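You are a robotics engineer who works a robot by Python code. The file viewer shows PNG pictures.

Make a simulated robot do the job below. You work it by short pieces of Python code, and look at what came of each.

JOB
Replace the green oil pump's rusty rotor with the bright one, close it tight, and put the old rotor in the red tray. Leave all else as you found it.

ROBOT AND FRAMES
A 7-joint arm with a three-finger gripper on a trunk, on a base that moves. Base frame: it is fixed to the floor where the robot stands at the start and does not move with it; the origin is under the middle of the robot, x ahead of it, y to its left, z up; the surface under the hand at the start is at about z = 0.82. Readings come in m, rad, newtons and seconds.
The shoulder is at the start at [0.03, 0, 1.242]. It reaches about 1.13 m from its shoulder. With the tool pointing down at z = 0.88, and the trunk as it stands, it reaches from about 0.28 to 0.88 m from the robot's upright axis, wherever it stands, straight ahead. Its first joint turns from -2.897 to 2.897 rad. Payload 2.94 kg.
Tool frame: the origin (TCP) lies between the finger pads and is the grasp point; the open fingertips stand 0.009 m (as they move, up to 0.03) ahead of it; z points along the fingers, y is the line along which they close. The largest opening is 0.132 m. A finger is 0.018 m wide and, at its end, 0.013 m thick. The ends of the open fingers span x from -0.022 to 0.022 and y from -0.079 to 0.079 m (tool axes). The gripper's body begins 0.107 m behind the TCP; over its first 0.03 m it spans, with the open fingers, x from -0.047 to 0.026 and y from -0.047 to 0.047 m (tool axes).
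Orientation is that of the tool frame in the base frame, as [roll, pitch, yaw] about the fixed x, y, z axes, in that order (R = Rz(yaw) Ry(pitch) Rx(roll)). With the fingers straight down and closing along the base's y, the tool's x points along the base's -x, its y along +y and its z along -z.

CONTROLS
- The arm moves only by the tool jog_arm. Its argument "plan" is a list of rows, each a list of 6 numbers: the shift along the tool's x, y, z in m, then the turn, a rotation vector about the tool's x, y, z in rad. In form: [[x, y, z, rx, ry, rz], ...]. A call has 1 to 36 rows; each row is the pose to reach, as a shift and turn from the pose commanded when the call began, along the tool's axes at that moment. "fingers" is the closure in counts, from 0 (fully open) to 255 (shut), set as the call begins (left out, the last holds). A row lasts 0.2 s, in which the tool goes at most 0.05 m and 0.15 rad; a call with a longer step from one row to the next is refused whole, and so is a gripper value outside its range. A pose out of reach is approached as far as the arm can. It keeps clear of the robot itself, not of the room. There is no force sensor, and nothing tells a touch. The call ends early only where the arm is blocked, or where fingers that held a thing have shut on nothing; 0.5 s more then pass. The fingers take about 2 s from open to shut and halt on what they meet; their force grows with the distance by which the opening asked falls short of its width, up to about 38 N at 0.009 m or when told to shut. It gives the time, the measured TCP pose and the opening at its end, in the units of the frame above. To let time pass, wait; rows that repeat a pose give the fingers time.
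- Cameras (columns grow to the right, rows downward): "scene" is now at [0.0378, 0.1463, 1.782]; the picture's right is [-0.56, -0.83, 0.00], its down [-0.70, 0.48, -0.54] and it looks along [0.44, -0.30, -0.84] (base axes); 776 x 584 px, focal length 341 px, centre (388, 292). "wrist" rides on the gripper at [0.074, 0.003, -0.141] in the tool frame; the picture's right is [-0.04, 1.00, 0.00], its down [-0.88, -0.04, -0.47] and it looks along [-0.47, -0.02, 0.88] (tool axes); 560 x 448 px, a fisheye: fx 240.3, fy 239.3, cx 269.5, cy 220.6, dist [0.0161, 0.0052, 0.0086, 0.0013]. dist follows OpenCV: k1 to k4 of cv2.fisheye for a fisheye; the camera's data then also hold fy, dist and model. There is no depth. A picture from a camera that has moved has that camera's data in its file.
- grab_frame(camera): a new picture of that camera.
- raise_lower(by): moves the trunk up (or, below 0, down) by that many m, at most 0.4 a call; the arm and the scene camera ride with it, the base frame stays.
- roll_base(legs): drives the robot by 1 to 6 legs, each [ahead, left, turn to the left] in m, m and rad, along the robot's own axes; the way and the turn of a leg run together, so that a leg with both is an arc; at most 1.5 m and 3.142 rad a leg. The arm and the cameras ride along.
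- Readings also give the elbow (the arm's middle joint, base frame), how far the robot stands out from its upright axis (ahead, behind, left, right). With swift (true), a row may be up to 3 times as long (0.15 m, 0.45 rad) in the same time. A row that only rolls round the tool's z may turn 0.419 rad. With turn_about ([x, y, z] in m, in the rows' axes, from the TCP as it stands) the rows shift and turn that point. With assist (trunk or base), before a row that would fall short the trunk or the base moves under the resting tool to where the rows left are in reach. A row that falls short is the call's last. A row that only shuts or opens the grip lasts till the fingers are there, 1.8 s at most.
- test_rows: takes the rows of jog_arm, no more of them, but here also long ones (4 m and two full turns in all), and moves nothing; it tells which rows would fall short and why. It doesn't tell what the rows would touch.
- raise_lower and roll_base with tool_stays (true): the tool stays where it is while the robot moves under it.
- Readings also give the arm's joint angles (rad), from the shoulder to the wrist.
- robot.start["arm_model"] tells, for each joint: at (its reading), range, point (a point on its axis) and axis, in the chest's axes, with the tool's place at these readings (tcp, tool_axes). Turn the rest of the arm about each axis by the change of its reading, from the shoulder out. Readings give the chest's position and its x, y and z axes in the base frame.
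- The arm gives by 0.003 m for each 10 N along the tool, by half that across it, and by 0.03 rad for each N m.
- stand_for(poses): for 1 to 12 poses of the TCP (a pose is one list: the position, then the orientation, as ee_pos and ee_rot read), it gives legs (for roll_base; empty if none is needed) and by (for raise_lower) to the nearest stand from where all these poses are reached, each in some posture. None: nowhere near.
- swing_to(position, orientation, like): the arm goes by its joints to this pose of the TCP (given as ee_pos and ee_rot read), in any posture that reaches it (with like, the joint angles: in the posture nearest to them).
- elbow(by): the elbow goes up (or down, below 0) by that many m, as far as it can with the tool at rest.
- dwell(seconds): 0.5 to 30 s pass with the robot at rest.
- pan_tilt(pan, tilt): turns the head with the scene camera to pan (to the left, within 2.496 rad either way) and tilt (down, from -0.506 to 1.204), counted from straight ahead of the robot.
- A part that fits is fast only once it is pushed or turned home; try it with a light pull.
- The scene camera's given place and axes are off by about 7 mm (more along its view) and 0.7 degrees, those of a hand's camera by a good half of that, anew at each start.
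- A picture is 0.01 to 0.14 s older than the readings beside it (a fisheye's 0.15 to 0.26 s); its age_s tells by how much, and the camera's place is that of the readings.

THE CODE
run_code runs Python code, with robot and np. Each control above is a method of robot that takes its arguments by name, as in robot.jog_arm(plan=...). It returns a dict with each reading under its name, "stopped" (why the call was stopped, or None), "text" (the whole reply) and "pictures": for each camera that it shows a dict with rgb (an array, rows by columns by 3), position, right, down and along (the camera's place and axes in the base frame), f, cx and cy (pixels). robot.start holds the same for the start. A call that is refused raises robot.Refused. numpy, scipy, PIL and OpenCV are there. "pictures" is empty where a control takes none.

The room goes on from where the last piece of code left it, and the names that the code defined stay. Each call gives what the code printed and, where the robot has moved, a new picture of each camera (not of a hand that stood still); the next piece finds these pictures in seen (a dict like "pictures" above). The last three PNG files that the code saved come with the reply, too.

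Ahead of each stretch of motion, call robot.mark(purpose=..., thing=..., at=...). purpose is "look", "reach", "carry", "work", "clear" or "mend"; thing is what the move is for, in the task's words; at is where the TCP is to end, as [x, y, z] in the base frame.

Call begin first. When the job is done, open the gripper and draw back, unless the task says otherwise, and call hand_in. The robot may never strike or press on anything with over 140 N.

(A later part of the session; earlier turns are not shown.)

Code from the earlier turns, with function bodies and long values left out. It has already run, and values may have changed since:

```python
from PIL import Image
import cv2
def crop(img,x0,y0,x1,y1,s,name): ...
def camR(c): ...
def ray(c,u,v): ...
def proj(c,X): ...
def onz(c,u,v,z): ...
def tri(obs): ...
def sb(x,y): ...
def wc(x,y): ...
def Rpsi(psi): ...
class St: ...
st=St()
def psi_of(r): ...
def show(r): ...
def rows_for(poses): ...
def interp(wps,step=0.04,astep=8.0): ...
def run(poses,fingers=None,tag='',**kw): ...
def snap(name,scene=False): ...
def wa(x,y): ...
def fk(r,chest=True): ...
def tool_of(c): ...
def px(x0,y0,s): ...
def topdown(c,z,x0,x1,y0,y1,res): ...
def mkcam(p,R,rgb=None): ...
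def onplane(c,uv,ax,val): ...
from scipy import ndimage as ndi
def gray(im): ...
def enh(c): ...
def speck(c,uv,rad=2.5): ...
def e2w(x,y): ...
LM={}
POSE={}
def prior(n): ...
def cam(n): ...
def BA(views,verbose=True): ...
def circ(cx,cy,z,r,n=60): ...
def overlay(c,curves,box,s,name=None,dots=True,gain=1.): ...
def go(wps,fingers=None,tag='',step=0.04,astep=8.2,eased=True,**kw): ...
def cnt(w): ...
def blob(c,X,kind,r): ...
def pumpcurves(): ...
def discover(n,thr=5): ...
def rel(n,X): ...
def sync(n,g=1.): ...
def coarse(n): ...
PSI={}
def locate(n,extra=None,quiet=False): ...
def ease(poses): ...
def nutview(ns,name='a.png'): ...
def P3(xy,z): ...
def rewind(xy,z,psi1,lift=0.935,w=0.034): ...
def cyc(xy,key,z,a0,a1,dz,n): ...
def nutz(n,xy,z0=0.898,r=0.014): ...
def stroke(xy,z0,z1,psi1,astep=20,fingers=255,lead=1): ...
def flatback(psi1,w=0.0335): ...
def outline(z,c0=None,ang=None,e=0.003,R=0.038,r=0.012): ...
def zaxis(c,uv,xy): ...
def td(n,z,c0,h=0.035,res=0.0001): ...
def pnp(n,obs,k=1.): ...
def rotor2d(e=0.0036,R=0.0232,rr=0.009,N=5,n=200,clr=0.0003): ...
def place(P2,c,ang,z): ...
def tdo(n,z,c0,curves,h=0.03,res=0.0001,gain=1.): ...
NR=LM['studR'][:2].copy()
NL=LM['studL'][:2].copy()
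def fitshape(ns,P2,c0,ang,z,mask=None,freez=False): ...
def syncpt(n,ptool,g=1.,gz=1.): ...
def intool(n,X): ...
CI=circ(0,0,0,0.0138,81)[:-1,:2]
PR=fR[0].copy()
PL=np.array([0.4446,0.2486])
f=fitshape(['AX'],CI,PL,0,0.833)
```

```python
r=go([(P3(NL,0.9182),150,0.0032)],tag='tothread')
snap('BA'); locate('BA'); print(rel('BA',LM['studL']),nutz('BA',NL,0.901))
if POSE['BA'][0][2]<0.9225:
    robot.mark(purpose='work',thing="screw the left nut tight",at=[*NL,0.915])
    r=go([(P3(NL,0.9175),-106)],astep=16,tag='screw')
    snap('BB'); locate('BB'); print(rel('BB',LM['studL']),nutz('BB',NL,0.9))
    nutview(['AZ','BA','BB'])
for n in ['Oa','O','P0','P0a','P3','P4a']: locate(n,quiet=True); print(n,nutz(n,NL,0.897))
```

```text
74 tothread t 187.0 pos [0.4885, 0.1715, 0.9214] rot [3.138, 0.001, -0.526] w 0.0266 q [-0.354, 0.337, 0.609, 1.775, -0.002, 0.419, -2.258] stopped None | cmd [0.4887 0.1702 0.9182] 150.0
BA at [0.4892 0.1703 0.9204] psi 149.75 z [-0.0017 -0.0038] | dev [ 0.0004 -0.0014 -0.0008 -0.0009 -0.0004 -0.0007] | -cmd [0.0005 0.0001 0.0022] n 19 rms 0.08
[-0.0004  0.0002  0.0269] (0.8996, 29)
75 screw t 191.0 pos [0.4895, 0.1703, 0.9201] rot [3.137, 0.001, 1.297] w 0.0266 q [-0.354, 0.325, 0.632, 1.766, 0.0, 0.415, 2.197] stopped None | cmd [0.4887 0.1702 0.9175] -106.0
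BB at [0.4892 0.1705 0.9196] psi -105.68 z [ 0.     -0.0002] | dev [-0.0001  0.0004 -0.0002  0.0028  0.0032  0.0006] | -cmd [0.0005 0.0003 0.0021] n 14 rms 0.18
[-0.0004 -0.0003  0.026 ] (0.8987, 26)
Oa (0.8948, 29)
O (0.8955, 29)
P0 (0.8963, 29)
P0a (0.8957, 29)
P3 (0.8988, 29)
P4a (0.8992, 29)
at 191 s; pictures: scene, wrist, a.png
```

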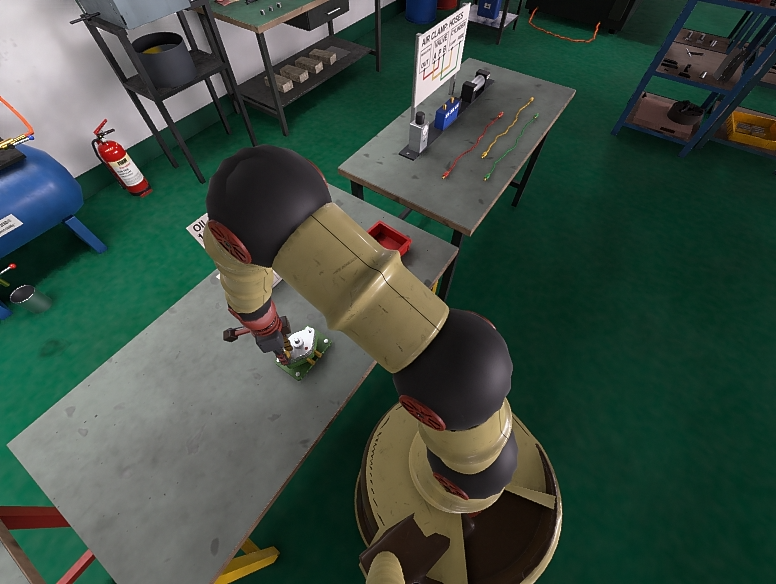

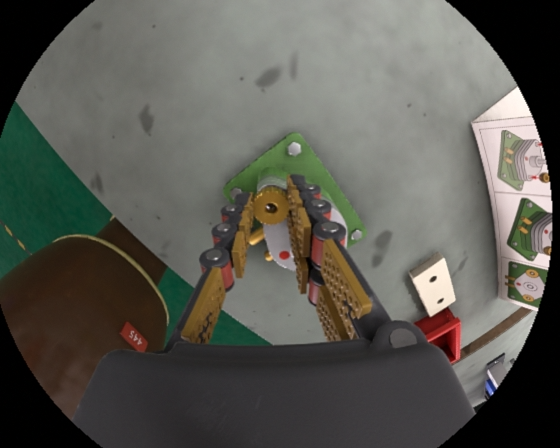

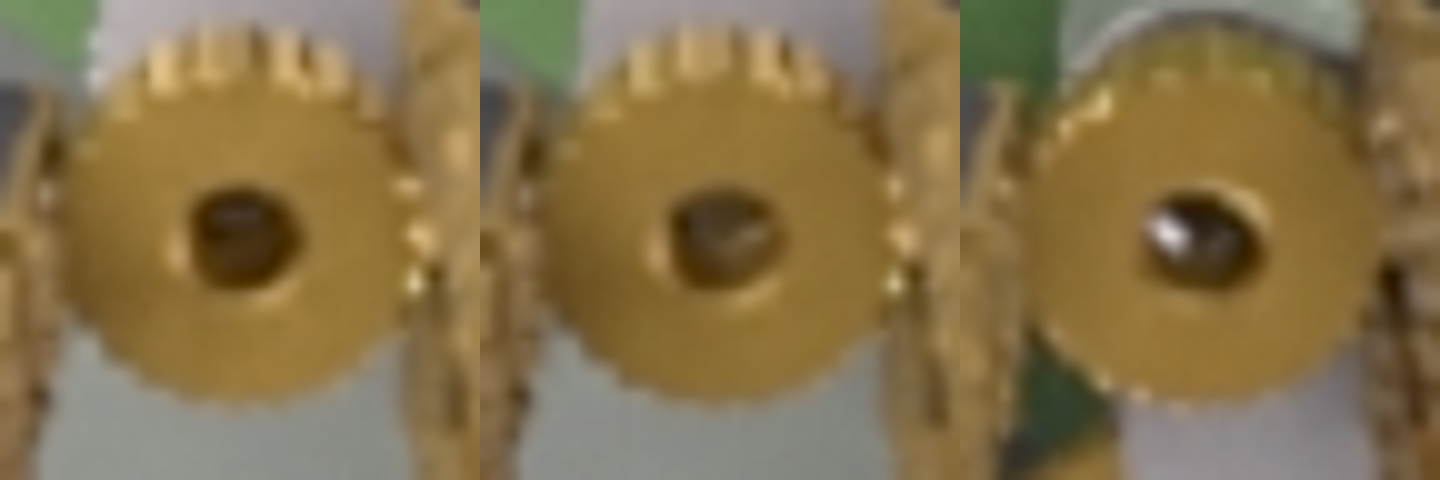

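```python
def flatback(xy,z,psi1,w=0.0335):
    p=P3(xy,z); s=np.sign(psi1-st.psi); a0=st.psi; a1=psi1-4*s; n=int(np.ceil(abs(a1-a0)/23.5)); p0=st.p.copy()
    ps=[(p0,a0)]+[(p0+(p-p0)*i/n,a0+(a1-a0)*i/n) for i in range(1,n+1)]+[(p,psi1)]
    return run(ps,fingers=cnt(w),tag='back')
zs=0.9185;zprev=0.8987
for i in range(4):
    n='BC%d'%i
    r=flatback(NL,zs,150)
    if r['stopped']: break
    snap(n+'a'); locate(n+'a',quiet=True); print(rel(n+'a',LM['studL']),nutz(n+'a',NL,zprev))
    r=stroke(NL,zs,zs-0.001,-106); zs-=0.0009
    snap(n); locate(n); z1=nutz(n,NL,zprev-0.001)[0]; print('>>',rel(n,LM['studL']),z1)
    d=zprev-z1; zprev=z1
    if r['stopped'] or d<0.0003: break
nutview(['BB',n,'Oa'])
```

```text
76 back t 194.5 pos [0.49, 0.1715, 0.9182] rot [3.141, 0.002, -0.524] w 0.0333 q [-0.354, 0.319, 0.642, 1.756, 0.003, 0.421, -2.267] stopped None | cmd [0.4887 0.1702 0.9185] 150
[-0.0007 -0.0001  0.0249] (0.8989, 29)
77 stroke t 199.1 pos [0.4889, 0.1705, 0.9183] rot [3.14, -0.004, 1.289] w 0.0264 q [-0.353, 0.309, 0.658, 1.752, 0.007, 0.412, 2.199] stopped None | cmd [0.4887 0.1702 0.9175] -106.0
BC0 at [0.4894 0.171  0.9172] psi -105.78 z [0.0005 0.0022] | dev [ 0.0003  0.0002 -0.0008 -0.001   0.0022  0.0073] | -cmd [ 0.0007  0.0008 -0.0003] n 15 rms 0.17
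>> [-0.001  -0.0004  0.0236] 0.8979
78 back t 202.8 pos [0.4891, 0.1709, 0.9182] rot [-3.139, -0.004, -0.52] w 0.0331 q [-0.356, 0.305, 0.663, 1.747, 0.0, 0.417, -2.265] stopped None | cmd [0.4887 0.1702 0.9176] 150
[-0.001   0.0006  0.0244] (0.8983, 29)
79 stroke t 207.2 pos [0.4881, 0.1699, 0.9166] rot [-3.138, 0.001, 1.292] w 0.0264 q [-0.353, 0.302, 0.681, 1.73, 0.005, 0.429, 2.199] stopped None | cmd [0.4887 0.1702 0.9166] -106.0
BC1 at [0.4893 0.1704 0.9171] psi -105.75 z [-0.0044 -0.0001] | dev [-0.0001  0.0004  0.0002  0.0005  0.0009  0.0039] | -cmd [0.0006 0.0002 0.0005] n 13 rms 0.06
>> [-0.0003 -0.0004  0.0236] 0.8973
80 back t 210.7 pos [0.4889, 0.1715, 0.9162] rot [3.134, 0.0, -0.52] w 0.0331 q [-0.358, 0.298, 0.686, 1.728, -0.01, 0.428, -2.253] stopped None | cmd [0.4887 0.1702 0.9167] 150
[0.0003 0.0004 0.0235] (0.8969, 29)
81 stroke t 215.1 pos [0.4879, 0.1706, 0.9168] rot [-3.139, -0.001, 1.294] w 0.0264 q [-0.354, 0.291, 0.7, 1.723, 0.005, 0.424, 2.197] stopped None | cmd [0.4887 0.1702 0.9157] -106.0
BC2 at [0.4892 0.1704 0.9158] psi -105.94 z [-0.0015  0.0015] | dev [ 0.0001  0.     -0.0008 -0.0002  0.0005  0.0002] | -cmd [0.0005 0.0002 0.0001] n 15 rms 0.14
>> [-0.0003 -0.0003  0.0223] 0.8961
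82 back t 218.9 pos [0.4896, 0.1711, 0.9172] rot [3.137, 0.0, -0.521] w 0.0333 q [-0.358, 0.295, 0.696, 1.717, -0.01, 0.431, -2.253] stopped None | cmd [0.4887 0.1702 0.9158] 150
[-0.0001  0.0009  0.0223] (0.8961, 29)
83 stroke t 223.3 pos [0.4886, 0.1708, 0.9166] rot [-3.135, 0.003, 1.287] w 0.0265 q [-0.356, 0.293, 0.703, 1.714, 0.003, 0.433, 2.204] stopped None | cmd [0.4887 0.1702 0.9148] -106.0
BC3 at [0.4894 0.1708 0.9155] psi -105.7 z [-0.0062 -0.0011] | dev [ 0.0003  0.0002 -0.0007  0.0003  0.0008  0.0092] | -cmd [0.0007 0.0006 0.0007] n 14 rms 0.2
>> [-0.0007 -0.0004  0.022 ] 0.8955
at 223 s; pictures: scene, wrist, a.png
```

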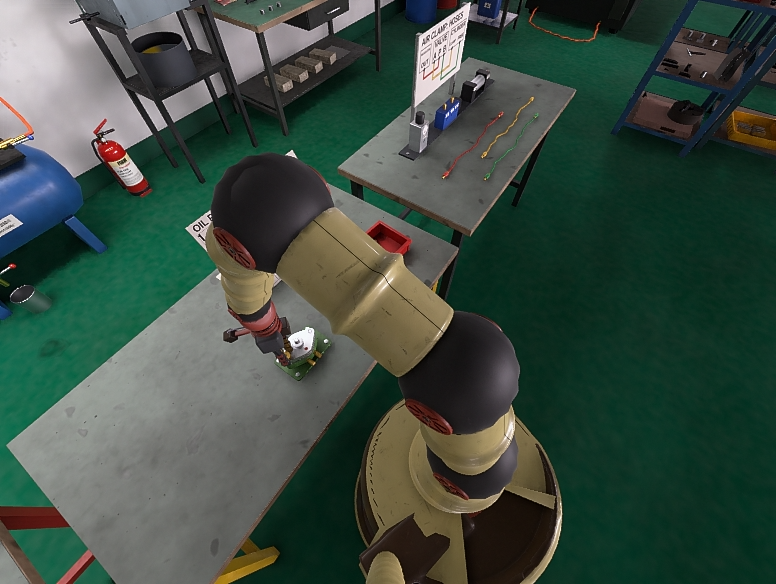

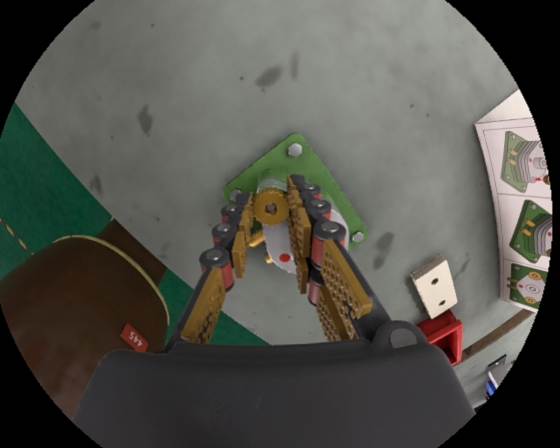

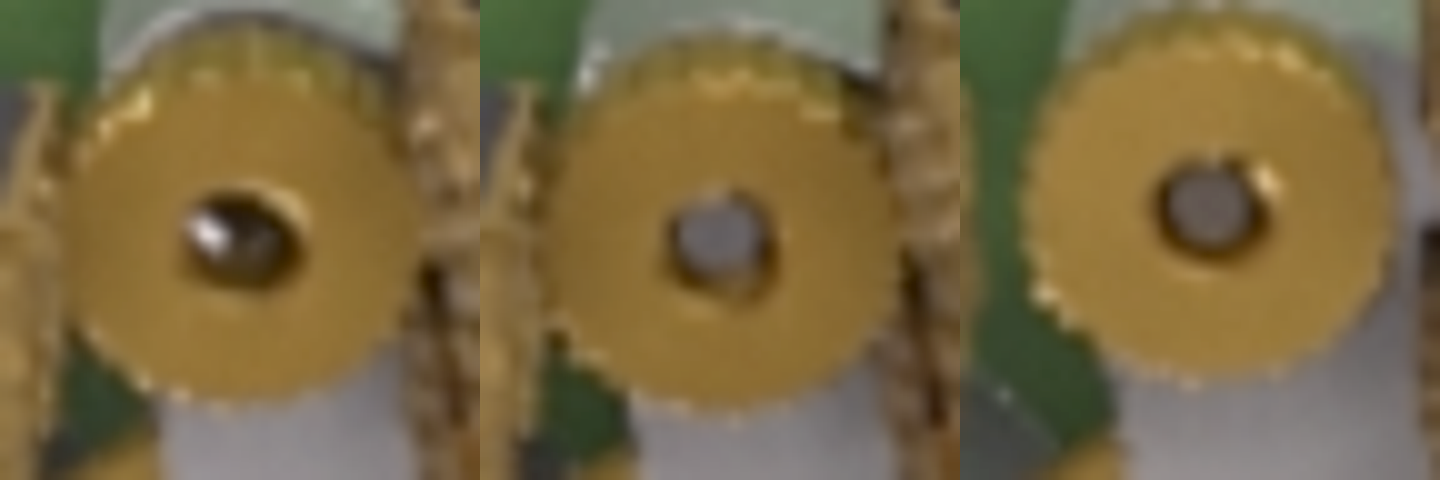

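```python
def lag(r): return round((psi_of(r)-st.psi+180)%360-180,2)
r=flatback(NL,0.9148,150)
snap('BDa'); locate('BDa',quiet=True); print(rel('BDa',LM['studL']),nutz('BDa',NL,0.895))
r=stroke(NL,0.9148,0.9142,-25,astep=14); print('lag',lag(r))
snap('BD'); locate('BD'); print(nutz('BD',NL,0.895))
nutview(['BDa','BD'])
```

```text
84 back t 226.8 pos [0.4885, 0.169, 0.9146] rot [3.137, 0.0, -0.522] w 0.0335 q [-0.358, 0.291, 0.703, 1.716, -0.01, 0.428, -2.253] stopped None | cmd [0.4887 0.1702 0.9148] 150
[-0.0002 -0.      0.0213] (0.8954, 29)
85 stroke t 231.1 pos [0.4895, 0.1715, 0.9136] rot [-3.141, -0.001, 2.703] w 0.0264 q [-0.353, 0.288, 0.712, 1.71, 0.005, 0.428, 0.785] stopped None | cmd [0.4887 0.1702 0.9142] -25.0
lag -0.13
BD at [0.4888 0.1703 0.9142] psi -24.68 z [-0.0034  0.0011] | dev [-0.001  -0.0008  0.      0.0001  0.0024  0.0081] | -cmd [ 0.0001  0.     -0.    ] n 23 rms 0.23
(0.8948, 29)
at 231 s; pictures: scene, wrist, a.png
```

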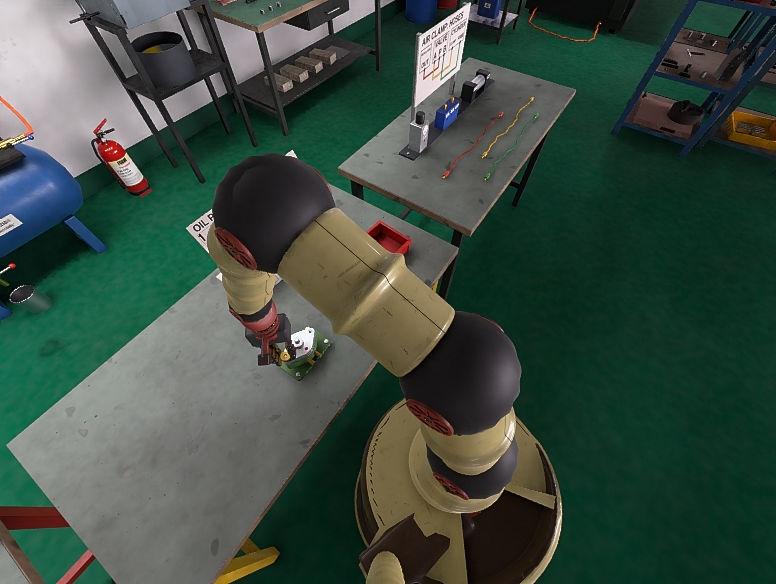

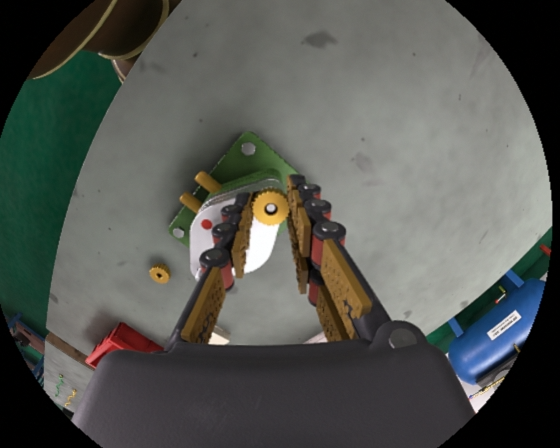

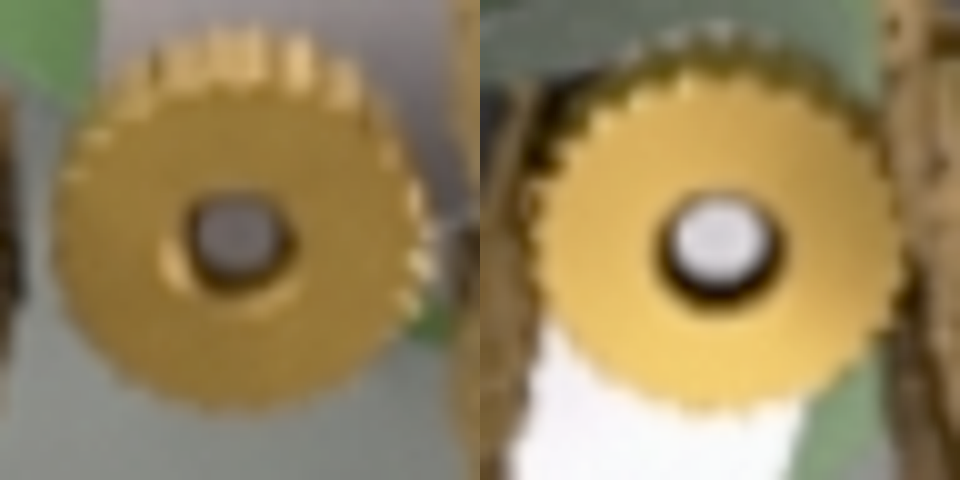

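```python
def teeth(n,xy,z,Ns=None):
    c=cam(n); im=c['rgb'].astype(np.float32); f=im.mean(2)
    d=np.array(xy)-c['position'][:2]; a0=np.arctan2(d[1],d[0])
    a=a0+np.radians(np.arange(-60,60,0.5)); v=0
    for r_ in (0.0134,0.0138,0.0142):
        uv=proj(c,np.stack([xy[0]+r_*np.cos(a),xy[1]+r_*np.sin(a),np.full(len(a),z)],1)); v=v+ndi.map_coordinates(f,[uv[:,1],uv[:,0]],order=3)
    v=(v-ndi.gaussian_filter1d(v,14))*np.hanning(len(v))
    Ns=Ns or range(20,42); F={N:(v*np.exp(1j*N*a)).sum() for N in Ns}; N=max(F,key=lambda k:abs(F[k]))
    return N,round(abs(F[N])),round(float(np.degrees(np.angle(F[N]))/N%(360/N)),1)
print(teeth('BD',NL,0.895),teeth('F2',NL,0.895),teeth('A',NL,0.895))
r=go([(P3(NL,0.914),-67)],astep=8,tag='tighten'); print('lag',lag(r))
snap('BE'); locate('BE'); print(nutz('BE',NL,0.895),teeth('BE',NL,0.895))
nutview(['BD','BE'])
Image.fromarray(np.hstack([tdo(n,0.895,NL,[],h=0.018,res=0.00006) for n in('BD','BE')])).save('b.png')
```

```text
(23, 1008, 5.7) (25, 2645, 5.5) (25, 1329, 8.3)
86 tighten t 232.9 pos [0.4893, 0.1716, 0.9135] rot [-3.14, -0.003, 1.98] w 0.0264 q [-0.353, 0.288, 0.712, 1.71, 0.009, 0.428, 1.508] stopped None | cmd [0.4887 0.1702 0.914 ] -67.0
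lag 0.45
BE at [0.489  0.1705 0.9142] psi -66.56 z [-0.0031 -0.0016] | dev [-0.     -0.0002  0.0003 -0.0038  0.0017  0.0007] | -cmd [0.0003 0.0003 0.0002] n 16 rms 0.26
(0.8946, 29) (25, 1152, 5.6)
at 233 s; pictures: scene, wrist, a.png, b.png
```

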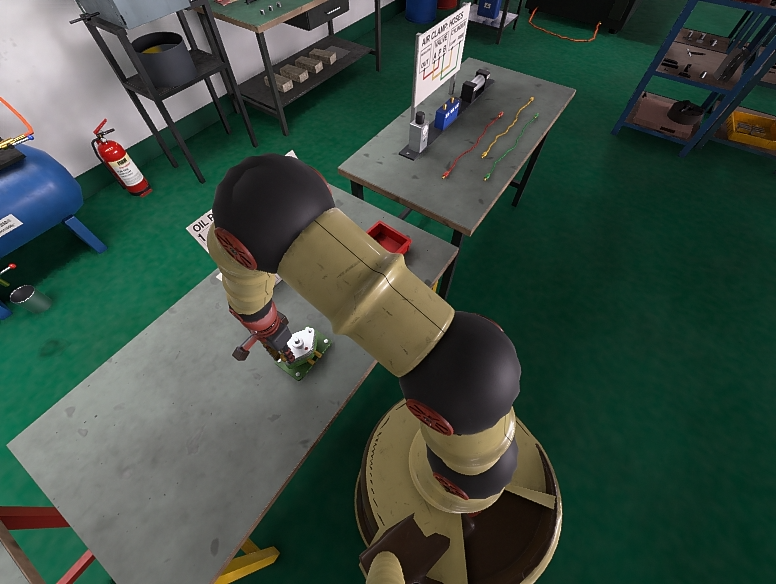

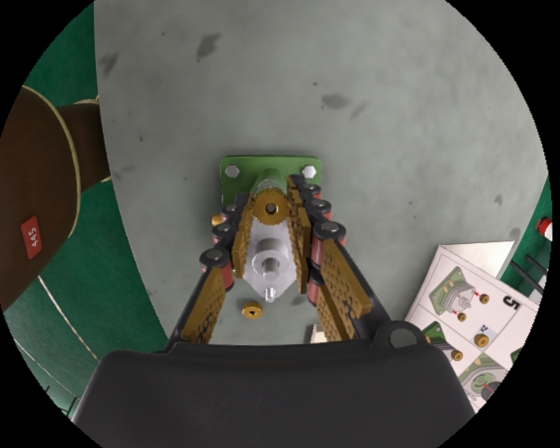

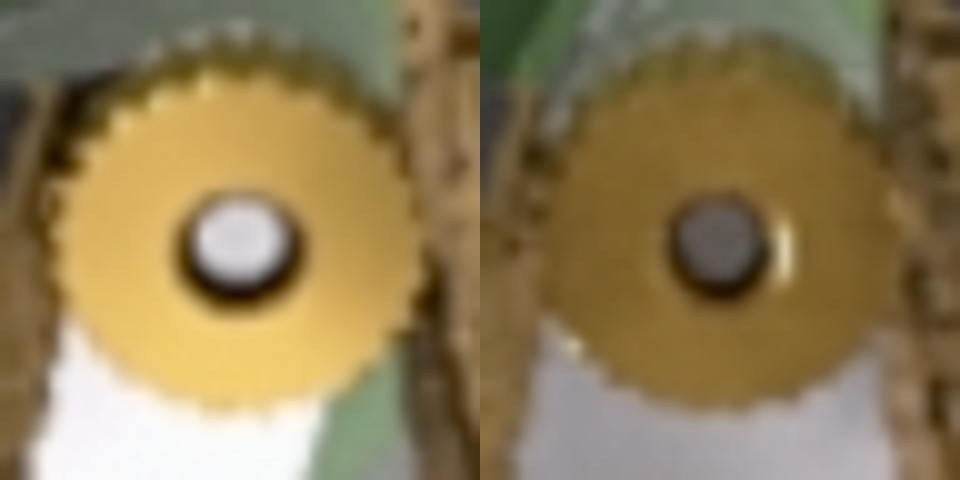

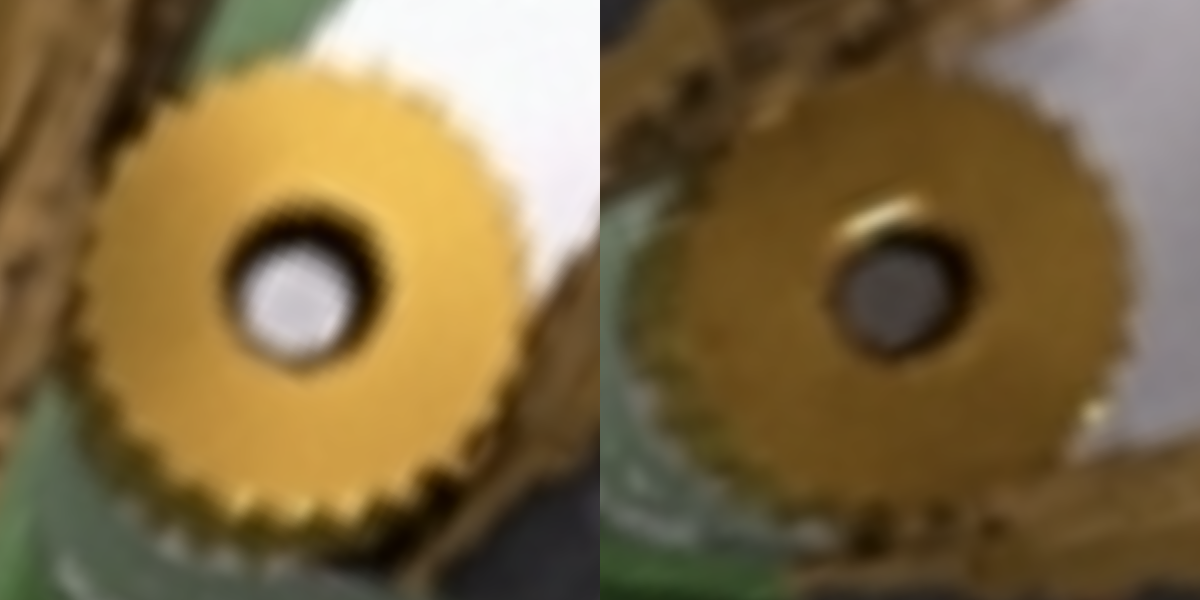

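```python
def tphase(n,xy,z):
    c=cam(n); im=c['rgb'].astype(np.float32); f=im[...,2]
    d=np.array(xy)-c['position'][:2]; a0=np.arctan2(d[1],d[0])
    a=a0+np.radians(np.arange(-52,52,0.5)); v=0
    for r_ in (0.0130,0.0134,0.0138,0.0142):
        uv=proj(c,np.stack([xy[0]+r_*np.cos(a),xy[1]+r_*np.sin(a),np.full(len(a),z)],1)); v=v+ndi.map_coordinates(f,[uv[:,1],uv[:,0]],order=3)
    v=(v-ndi.gaussian_filter1d(v,14))*np.hanning(len(v)); F=(v*np.exp(24j*a)).sum(); w=np.degrees(np.angle(F))/24
    return 'amp %d world %.1f hand %.1f'%(abs(F),w%15,(w-PSI[n])%15)
r=go([(P3(NL,0.914),-104.5)],astep=8,tag='tighten'); print('lag',lag(r))
snap('BF'); locate('BF'); print(nutz('BF',NL,0.895))
for n in ['Oa','O','BC3a','BC3','BDa','BD','BE','BF']: print(n,round(PSI[n],1),tphase(n,NL,0.895))
nutview(['BD','BE','BF'])
```

```text
87 tighten t 234.6 pos [0.4891, 0.1717, 0.9136] rot [-3.138, 0.001, 1.328] w 0.0264 q [-0.353, 0.288, 0.714, 1.709, 0.003, 0.429, 2.162] stopped None | cmd [0.4887 0.1702 0.914 ] -104.5
lag 0.59
BF at [0.4892 0.1704 0.9143] psi -103.75 z [-0.0037 -0.001 ] | dev [ 0.0005 -0.0008  0.0003  0.0003  0.0007  0.0033] | -cmd [0.0005 0.0002 0.0003] n 16 rms 0.15
(0.8948, 29)
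Oa -105.8 amp 89 world 13.7 hand 14.5
O 149.9 amp 428 world 14.1 hand 14.3
BC3a 148.1 amp 240 world 11.3 hand 13.1
BC3 -105.7 amp 603 world 1.2 hand 1.9
BDa 149.8 amp 548 world 11.7 hand 11.9
BD -24.7 amp 1275 world 3.9 hand 13.6
BE -66.6 amp 1208 world 8.5 hand 0.1
BF -103.7 amp 670 world 2.8 hand 1.6
at 235 s; pictures: scene, wrist, a.png
```

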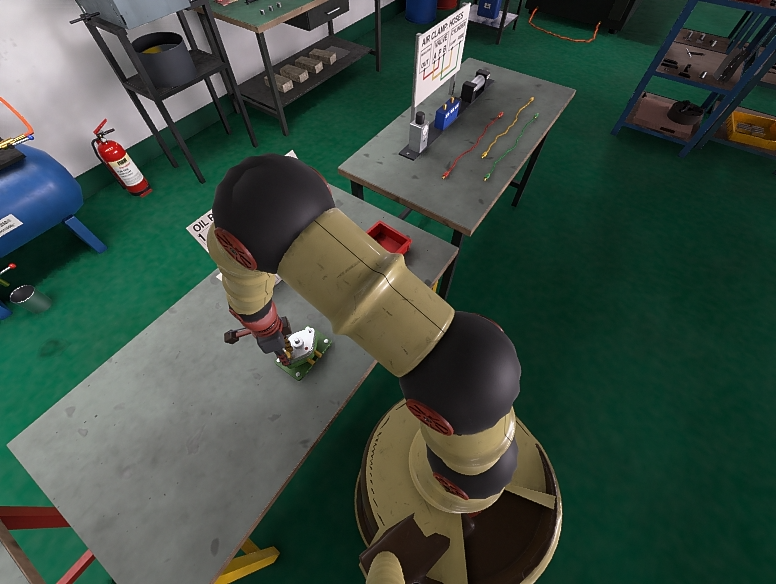

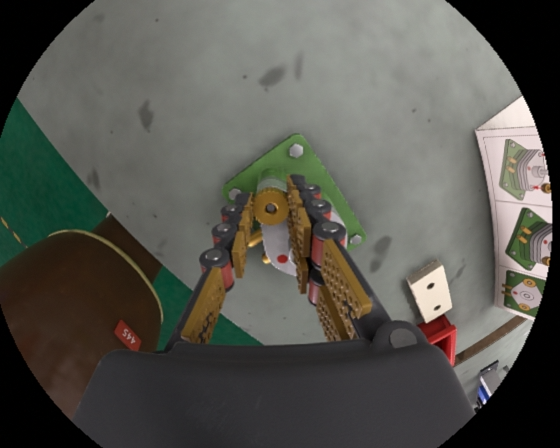

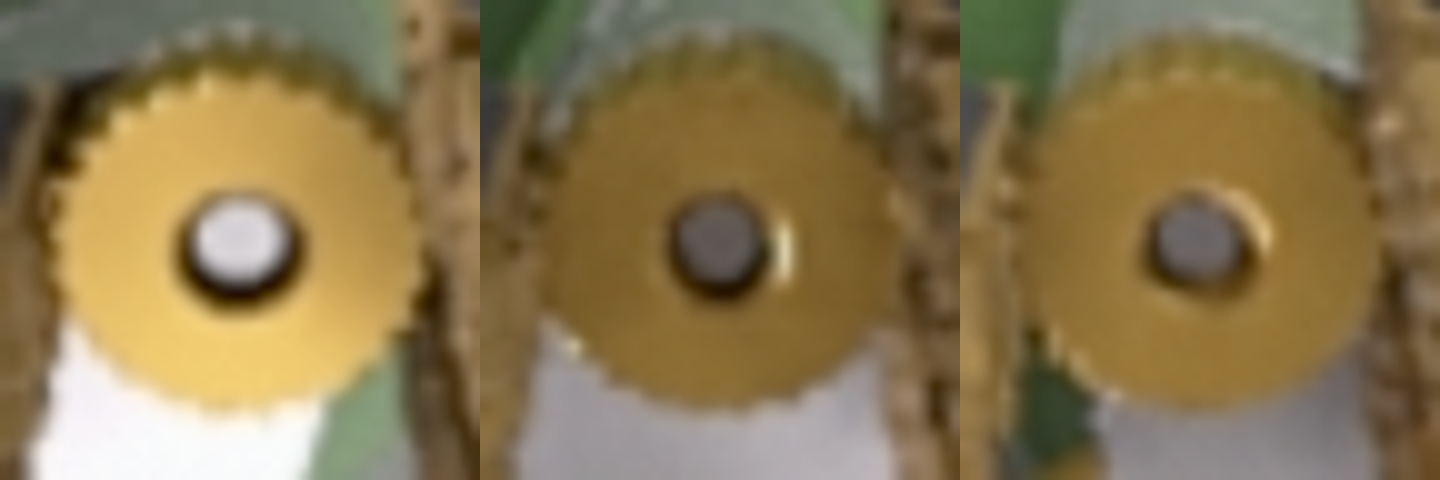

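```python
r=flatback(NL,0.914,45)
snap('BGa'); locate('BGa',quiet=True); print(rel('BGa',LM['studL']),tphase('BGa',NL,0.895))
r=stroke(NL,0.914,0.914,7.5,astep=8); print('lag',lag(r))
snap('BG'); locate('BG'); print(nutz('BG',NL,0.895),tphase('BG',NL,0.895))
nutview(['BGa','BG'])
```

```text
88 back t 237.3 pos [0.4875, 0.1695, 0.9154] rot [-3.139, -0.007, -2.354] w 0.0332 q [-0.356, 0.286, 0.714, 1.707, -0.005, 0.433, -0.428] stopped None | cmd [0.4887 0.1702 0.914 ] 45
[0.0003 0.0002 0.0213] amp 794 world 6.7 hand 7.6
89 stroke t 239.9 pos [0.4895, 0.1705, 0.9145] rot [-3.135, -0.003, -3.001] w 0.0266 q [-0.358, 0.288, 0.716, 1.707, -0.012, 0.431, 0.23] stopped None | cmd [0.4887 0.1702 0.914 ] 7.5
lag 0.56
BG at [0.4882 0.1703 0.9141] psi 8.38 z [-0.0014 -0.005 ] | dev [-0.0009 -0.0004 -0.0006  0.0015 -0.0005  0.0074] | -cmd [-0.0005  0.0001  0.0001] n 19 rms 0.1
(0.8976, 29) amp 655 world 7.5 hand 14.1
at 240 s; pictures: scene, wrist, a.png
```

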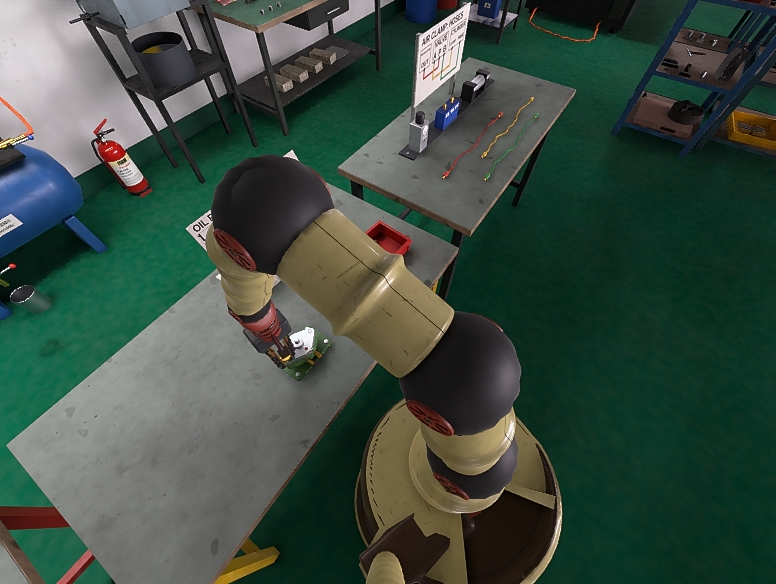

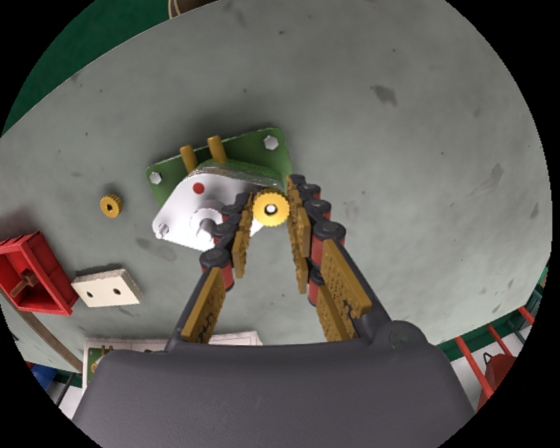

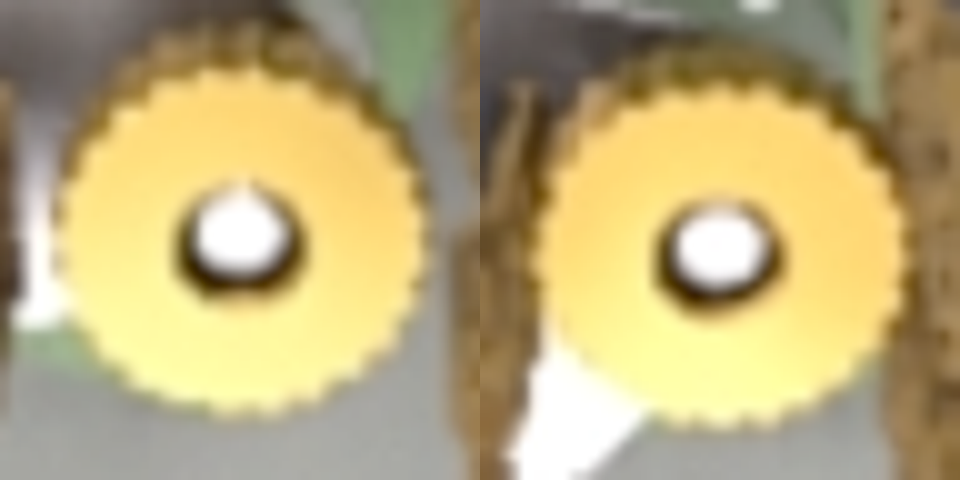

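```python
def tphase(n,xy,z):
    c=cam(n); im=c['rgb'].astype(np.float32)
    xy=fitshape([n],CI,np.array(xy),0,z)[0]
    d=np.array(xy)-c['position'][:2]; a0=np.arctan2(d[1],d[0])
    a=a0+np.radians(np.arange(-52,52,0.5)); f=im@np.array([.3,.59,.11])
    def s(r_):
        uv=proj(c,np.stack([xy[0]+r_*np.cos(a),xy[1]+r_*np.sin(a),np.full(len(a),z)],1)); return ndi.map_coordinates(f,[uv[:,1],uv[:,0]],order=3)
    sg=np.tanh(ndi.gaussian_filter1d(s(0.0115)-s(0.016),8)/15)
    v=sum(s(r_) for r_ in (0.0134,0.0138,0.0142))
    v=(v-ndi.gaussian_filter1d(v,14))*sg*np.hanning(len(v)); F=(v*np.exp(24j*a)).sum(); w=np.degrees(np.angle(F))/24
    return 'amp %d world %.1f hand %.1f'%(abs(F),w%15,(w-PSI.get(n,0))%15)
for n in ['F2','D','E']: locate(n,quiet=True)
for n in ['A','B','C','F2','N','Oa','BC3a','BC3','BDa','BD','BE','BF','BGa','BG']: print(n,round(PSI.get(n,0),1),tphase(n,NL,0.8955))
def polar(n,xy,z):
    c=cam(n); a=np.radians(np.arange(0,360,0.25)); rs=np.arange(0.011,0.017,0.00006)
    X=np.stack([xy[0]+rs[:,None]*np.cos(a),xy[1]+rs[:,None]*np.sin(a),np.full((len(rs),len(a)),z)],-1); uv=proj(c,X).astype(np.float32)
    im=cv2.remap(c['rgb'],uv[...,0],uv[...,1],cv2.INTER_CUBIC); im[:12,::60]=[0,255,255]; return im
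Image.fromarray(np.vstack([polar(n,NL,0.8955) for n in ['A','F2','BD','BE','BF','BGa','BG']])).save('a.png')
```

```text
A -49.9 amp 1163 world 8.5 hand 13.3
B 0 amp 838 world 5.3 hand 5.3
C -158.1 amp 69 world 3.2 hand 11.2
F2 -36.5 amp 2331 world 8.0 hand 14.5
N -105.8 amp 263 world 6.3 hand 7.1
Oa -105.8 amp 32 world 9.7 hand 10.5
BC3a 148.1 amp 263 world 5.9 hand 7.8
BC3 -105.7 amp 234 world 6.7 hand 7.4
BDa 149.8 amp 229 world 1.9 hand 2.0
BD -24.7 amp 1243 world 10.5 hand 5.2
BE -66.6 amp 1014 world 0.3 hand 6.9
BF -103.7 amp 64 world 2.2 hand 1.0
BGa 44.1 amp 2057 world 8.2 hand 9.1
BG 8.4 amp 2086 world 7.9 hand 14.5
at 240 s; pictures: a.png
```

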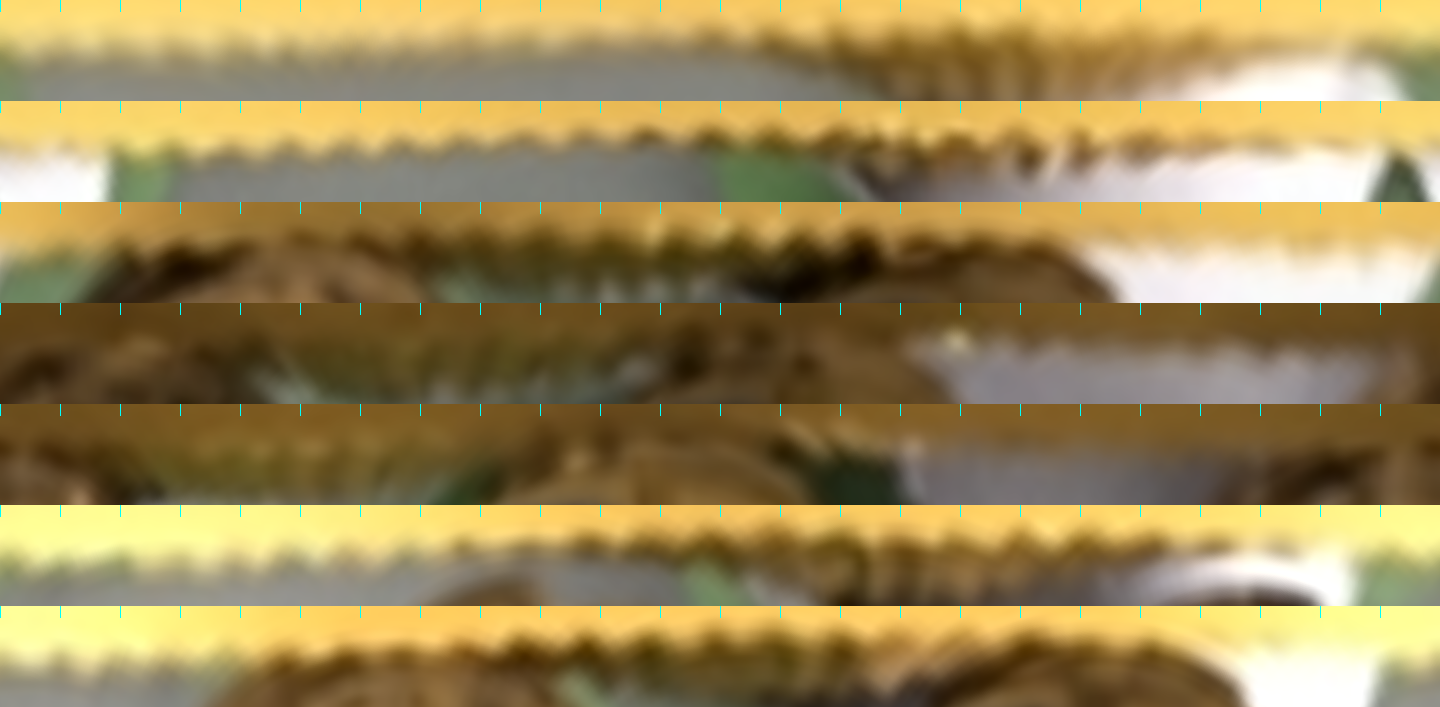

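```python
robot.mark(purpose='clear',thing="the left nut",at=[*NL,0.955])
r=run([(st.p.copy(),st.psi),(P3(NL,0.925),7.5),(P3(NL,0.955),10)],fingers=cnt(0.0335),tag='release')
robot.mark(purpose='reach',thing="the right nut",at=[*PR,0.8525])
r=go([(P3(NL+[0.005,-0.02],0.965),24),(P3(PR+[-0.003,0.012],0.958),104,0.035),(P3(PR,0.92),120,0.03),(P3(PR,0.88),130,0.03)],astep=18,swift=True,fingers=cnt(0.037),tag='toNutR')
snap('BH'); locate('BH')
fR=fitshape(['BH','AU','AO'],CI,PR,0,0.833,freez=True); print(fR, fitshape(['BH'],CI,PR,0,0.833))
```

```text
90 release t 242.1 pos [0.4879, 0.1707, 0.9542] rot [-3.14, 0.001, -2.969] w 0.0339 q [-0.356, 0.215, 0.682, 1.745, -0.003, 0.497, 0.187] stopped None | cmd [0.4887 0.1702 0.955 ] 10
91 toNutR t 245.4 pos [0.534, -0.017, 0.8809] rot [3.141, -0.002, -0.871] w 0.0371 q [0.035, 0.372, 0.728, 1.642, 0.0, 0.394, -2.306] stopped None | cmd [ 0.5343 -0.0167  0.88  ] 130.0
BH at [ 0.5334 -0.0173  0.8818] psi 130.08 z [ 0.0015 -0.002 ] | dev [-0.0001 -0.0005  0.0004 -0.     -0.001   0.0004] | -cmd [-0.0009 -0.0007  0.0018] n 15 rms 0.06
(array([ 0.5344, -0.0166]), np.float64(2.0663769089637896), np.float64(0.8328191887466971)) (array([ 0.5343, -0.0166]), np.float64(-0.23054136249479393), 0.833)
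at 245 s; pictures: scene, wrist
```

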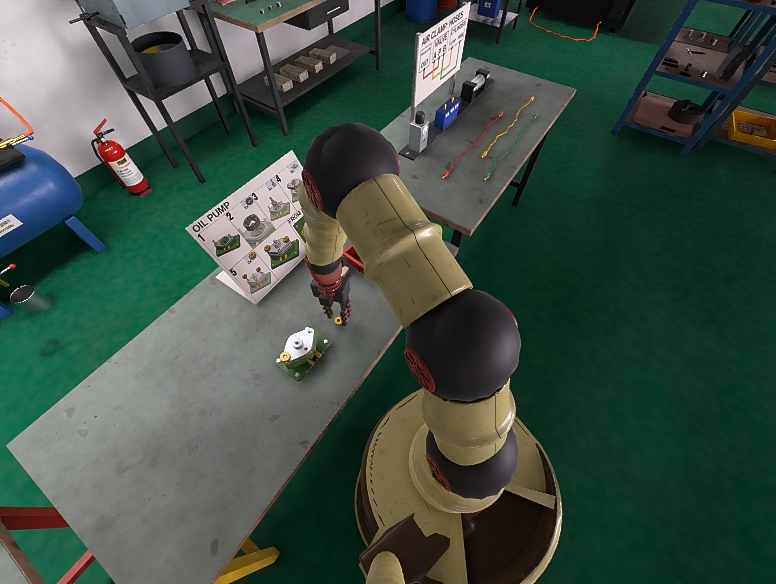

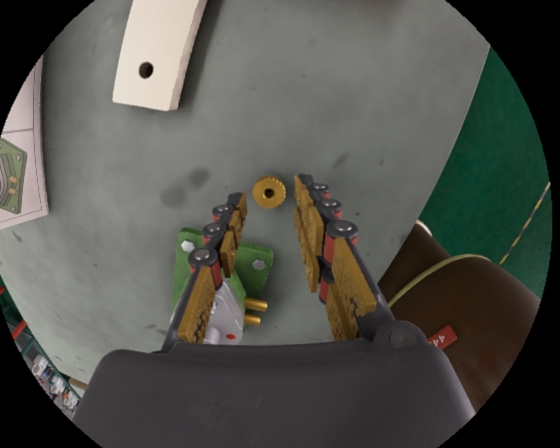

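```python
PR=np.array([0.5344,-0.0166]); sync('BH',0.4)
r=go([(P3(PR,0.8525),130)],step=0.0105,tag='down')
snap('BIa'); locate('BIa'); print(rel('BIa',P3(PR,0.833)))
sync('BIa',0.4)
r=run([(P3(PR,0.8525),130)]*4,fingers=255,tag='grip')
snap('BI'); locate('BI'); f=fitshape(['BI'],CI,PR,0,0.833); print(f,rel('BI',P3(f[0],0.833)),rel('BI',P3(f[0],0.8176)))
if 0.025<r['grip_width']<0.028:
    robot.mark(purpose='carry',thing="the right nut, onto its stud",at=[*NR,0.92])
    r=go([(P3(PR,0.87),136),(P3(PR+[-0.001,0.007],0.935),152),(P3(NR+[0.002,-0.018],0.952),174,0.035),(P3(NR,0.945),178),(P3(NR,0.934),178,0.011)],tag='carryR')
    snap('BJ'); locate('BJ'); print(rel('BJ',LM['studR']))
    for n in ('G','I'): locate(n,quiet=True); print(n,rel(n,LM['studR']))
    nutview(['AY','BI','BJ'])
    _=overlay(cam('BJ'),pumpcurves()[1:],(145,115,325,275),5,'b.png')
```

```text
92 down t 246.7 pos [0.5349, -0.0165, 0.8513] rot [3.141, -0.002, -0.873] w 0.0371 q [0.033, 0.428, 0.745, 1.607, 0.0, 0.354, -2.302] stopped None | cmd [ 0.5344 -0.0166  0.8525] 130.0
BIa at [ 0.5359 -0.0169  0.8526] psi 130.06 z [ 0.0008 -0.0018] | dev [ 0.0008 -0.0008  0.0004  0.0001 -0.0004  0.0013] | -cmd [ 0.0015 -0.0003  0.0001] n 13 rms 0.16
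[-0.0012  0.0009  0.0196]
93 grip t 248.3 pos [0.5351, -0.0158, 0.8511] rot [3.141, -0.002, -0.871] w 0.0263 q [0.033, 0.428, 0.745, 1.609, 0.0, 0.354, -2.302] stopped None | cmd [ 0.5344 -0.0166  0.8525] 130
BI at [ 0.5347 -0.0168  0.8522] psi 130.09 z [ 0.001  -0.0024] | dev [ 0.     -0.0007  0.0007 -0.0012 -0.0004  0.0007] | -cmd [ 0.0003 -0.0002 -0.0003] n 14 rms 0.28
(array([ 0.535 , -0.0168]), np.float64(0.825028246551164), 0.833) [ 0.0002 -0.0002  0.0192] [ 0.0001 -0.0003  0.0346]
94 carryR t 250.5 pos [0.5244, 0.0791, 0.9322] rot [-3.14, -0.003, -0.037] w 0.0263 q [-0.157, 0.274, 0.691, 1.696, 0.003, 0.473, -2.951] stopped None | cmd [0.5237 0.0784 0.934 ] 178.0
BJ at [0.5259 0.079  0.9338] psi 177.94 z [ 0.0019 -0.0001] | dev [ 0.0011  0.0005  0.0009 -0.0013  0.0003  0.0013] | -cmd [ 0.0021  0.0006 -0.0002] n 17 rms 0.16
[-0.0022  0.0007  0.0402]
G [-0.001   0.0004  0.0212]
I [0.0007 0.0003 0.0226]
at 250 s; pictures: scene, wrist, a.png, b.png
```

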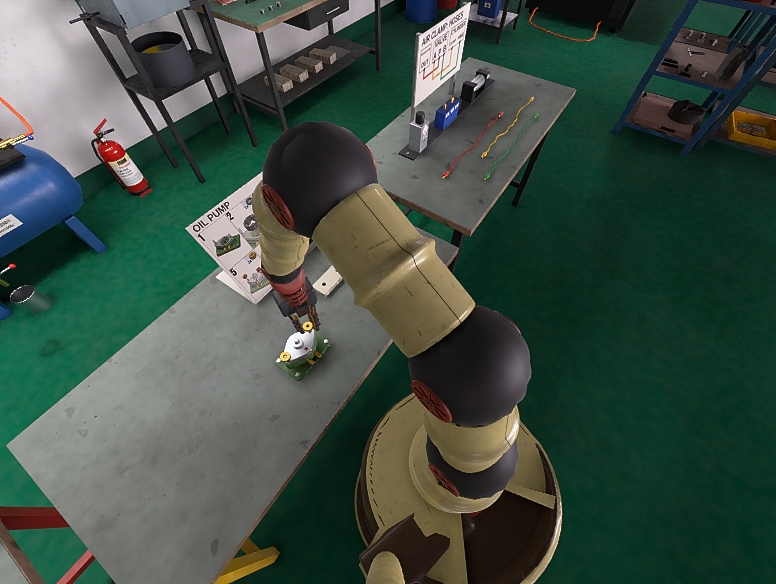

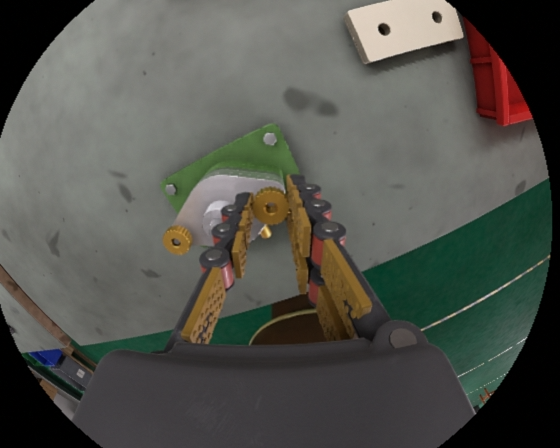

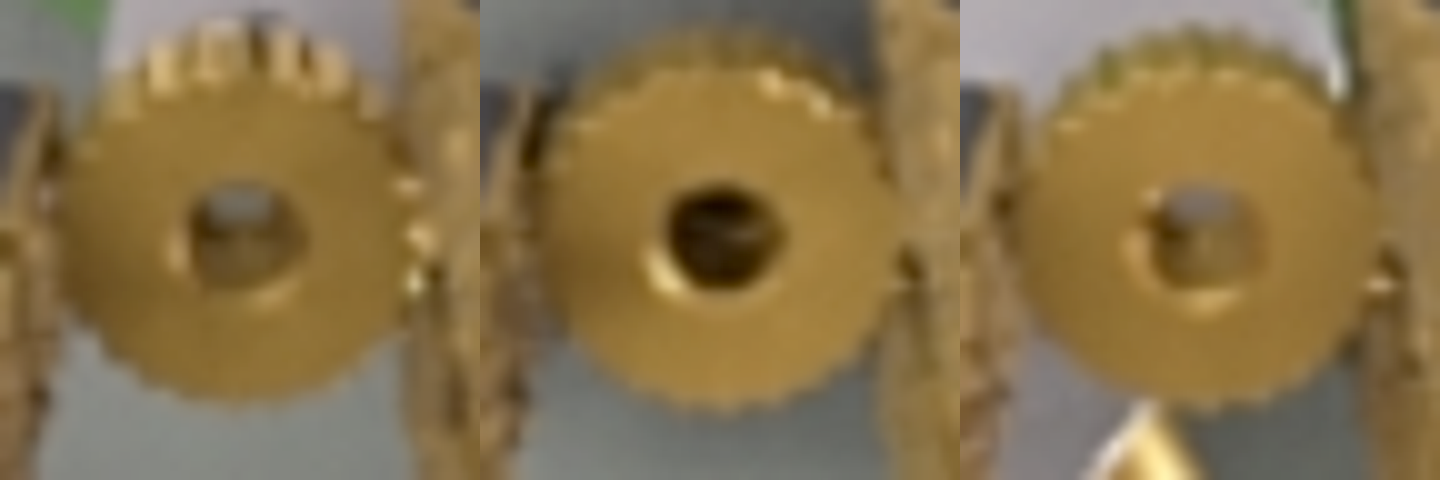

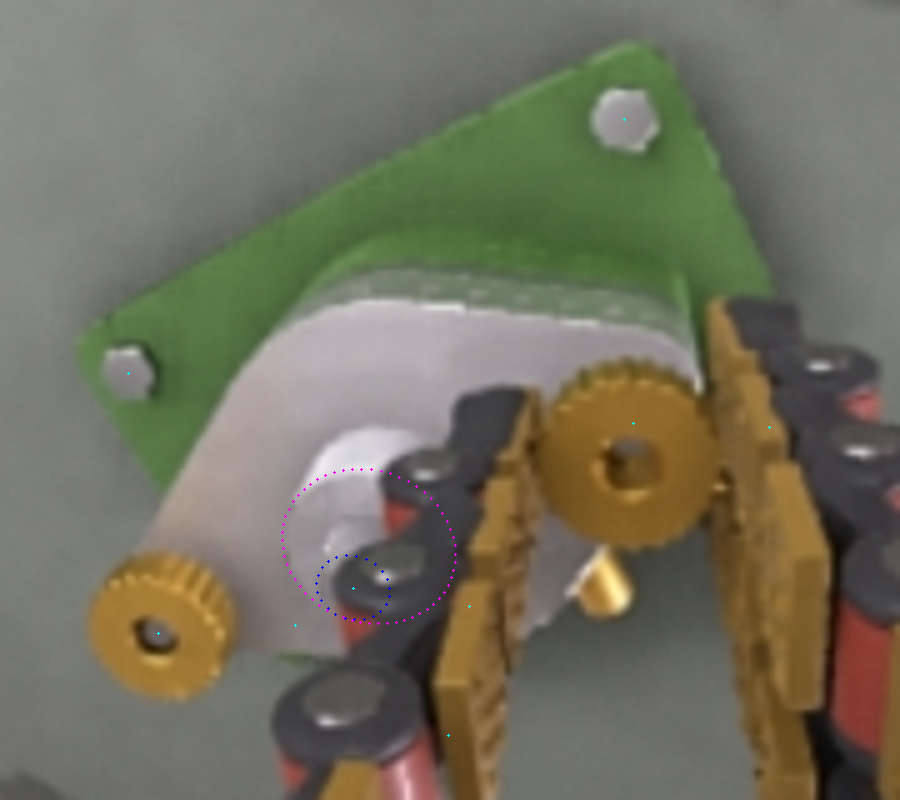

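```python
st.p=st.p-[-0.0015,-0.0003,0]
r=go([(P3(NR,0.9305),178,0.004)],tag='align')
snap('BK'); locate('BK'); e=rel('BK',LM['studR']); print(e)
e=e-[0,0.0002,0]; e[2]=0
if np.linalg.norm(e)<0.0013:
    st.p=st.p-0.5*(st.R@e)
    r=go([(P3(NR,0.9245),178,0.0025)],tag='onstud')
    snap('BL'); locate('BL'); print(rel('BL',LM['studR']),nutz('BL',NR,0.905))
    if POSE['BL'][0][2]<0.9262:
        r=go([(P3(NR,0.918),178,0.0033)],tag='tothread')
        snap('BM'); locate('BM'); print(rel('BM',LM['studR']),nutz('BM',NR,0.901))
        nutview(['BK','BL','BM'])
for n in ['D','E','G','K1a']: locate(n,quiet=True); print(n,nutz(n,NR,0.897))
print(tphase('A',NR,0.8955),tphase('B',NR,0.8955),tphase('D',NR,0.8955),tphase('E',NR,0.8955))
```

```text
95 align t 251.1 pos [0.5238, 0.0792, 0.929] rot [-3.141, -0.003, -0.037] w 0.0263 q [-0.155, 0.278, 0.696, 1.698, 0.002, 0.463, -2.951] stopped None | cmd [0.5237 0.0784 0.9305] 178.0
BK at [0.524  0.0779 0.9295] psi 177.9 z [0.0026 0.    ] | dev [ 0.0005 -0.0005  0.0007  0.0005 -0.0011  0.0011] | -cmd [ 0.0002 -0.0005 -0.001 ] n 18 rms 0.15
[-0.0003 -0.0005  0.0359]
96 onstud t 252.2 pos [0.5224, 0.0794, 0.9236] rot [-3.141, -0.003, -0.037] w 0.0263 q [-0.159, 0.288, 0.702, 1.693, 0.002, 0.454, -2.95] stopped None | cmd [0.5237 0.0784 0.9245] 178.0
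BL at [0.5234 0.0792 0.9241] psi 177.89 z [ 0.0026 -0.0006] | dev [ 0.0006 -0.0002  0.0006 -0.0004 -0.0006  0.0001] | -cmd [-0.0004  0.0008 -0.0004] n 17 rms 0.15
[0.0003 0.0008 0.0305] (0.905, 29)
97 tothread t 253.1 pos [0.5233, 0.0794, 0.9198] rot [-3.141, -0.004, -0.035] w 0.0263 q [-0.157, 0.293, 0.705, 1.689, 0.0, 0.445, -2.948] stopped None | cmd [0.5237 0.0784 0.918 ] 178.0
BM at [0.5237 0.0788 0.9201] psi 177.91 z [ 0.0062 -0.0013] | dev [ 0.0008 -0.     -0.0004 -0.0007 -0.0032 -0.0003] | -cmd [-0.      0.0004  0.0021] n 15 rms 0.27
[-0.0001  0.0004  0.0266] (0.9006, 29)
D (0.8959, 29)
E (0.8956, 29)
G (0.8966, 29)
K1a (0.9004, 29)
amp 991 world 5.3 hand 10.2 amp 1252 world 3.6 hand 3.6 amp 1207 world 8.7 hand 1.8 amp 1325 world 8.0 hand 1.1
at 253 s; pictures: scene, wrist, a.png
```

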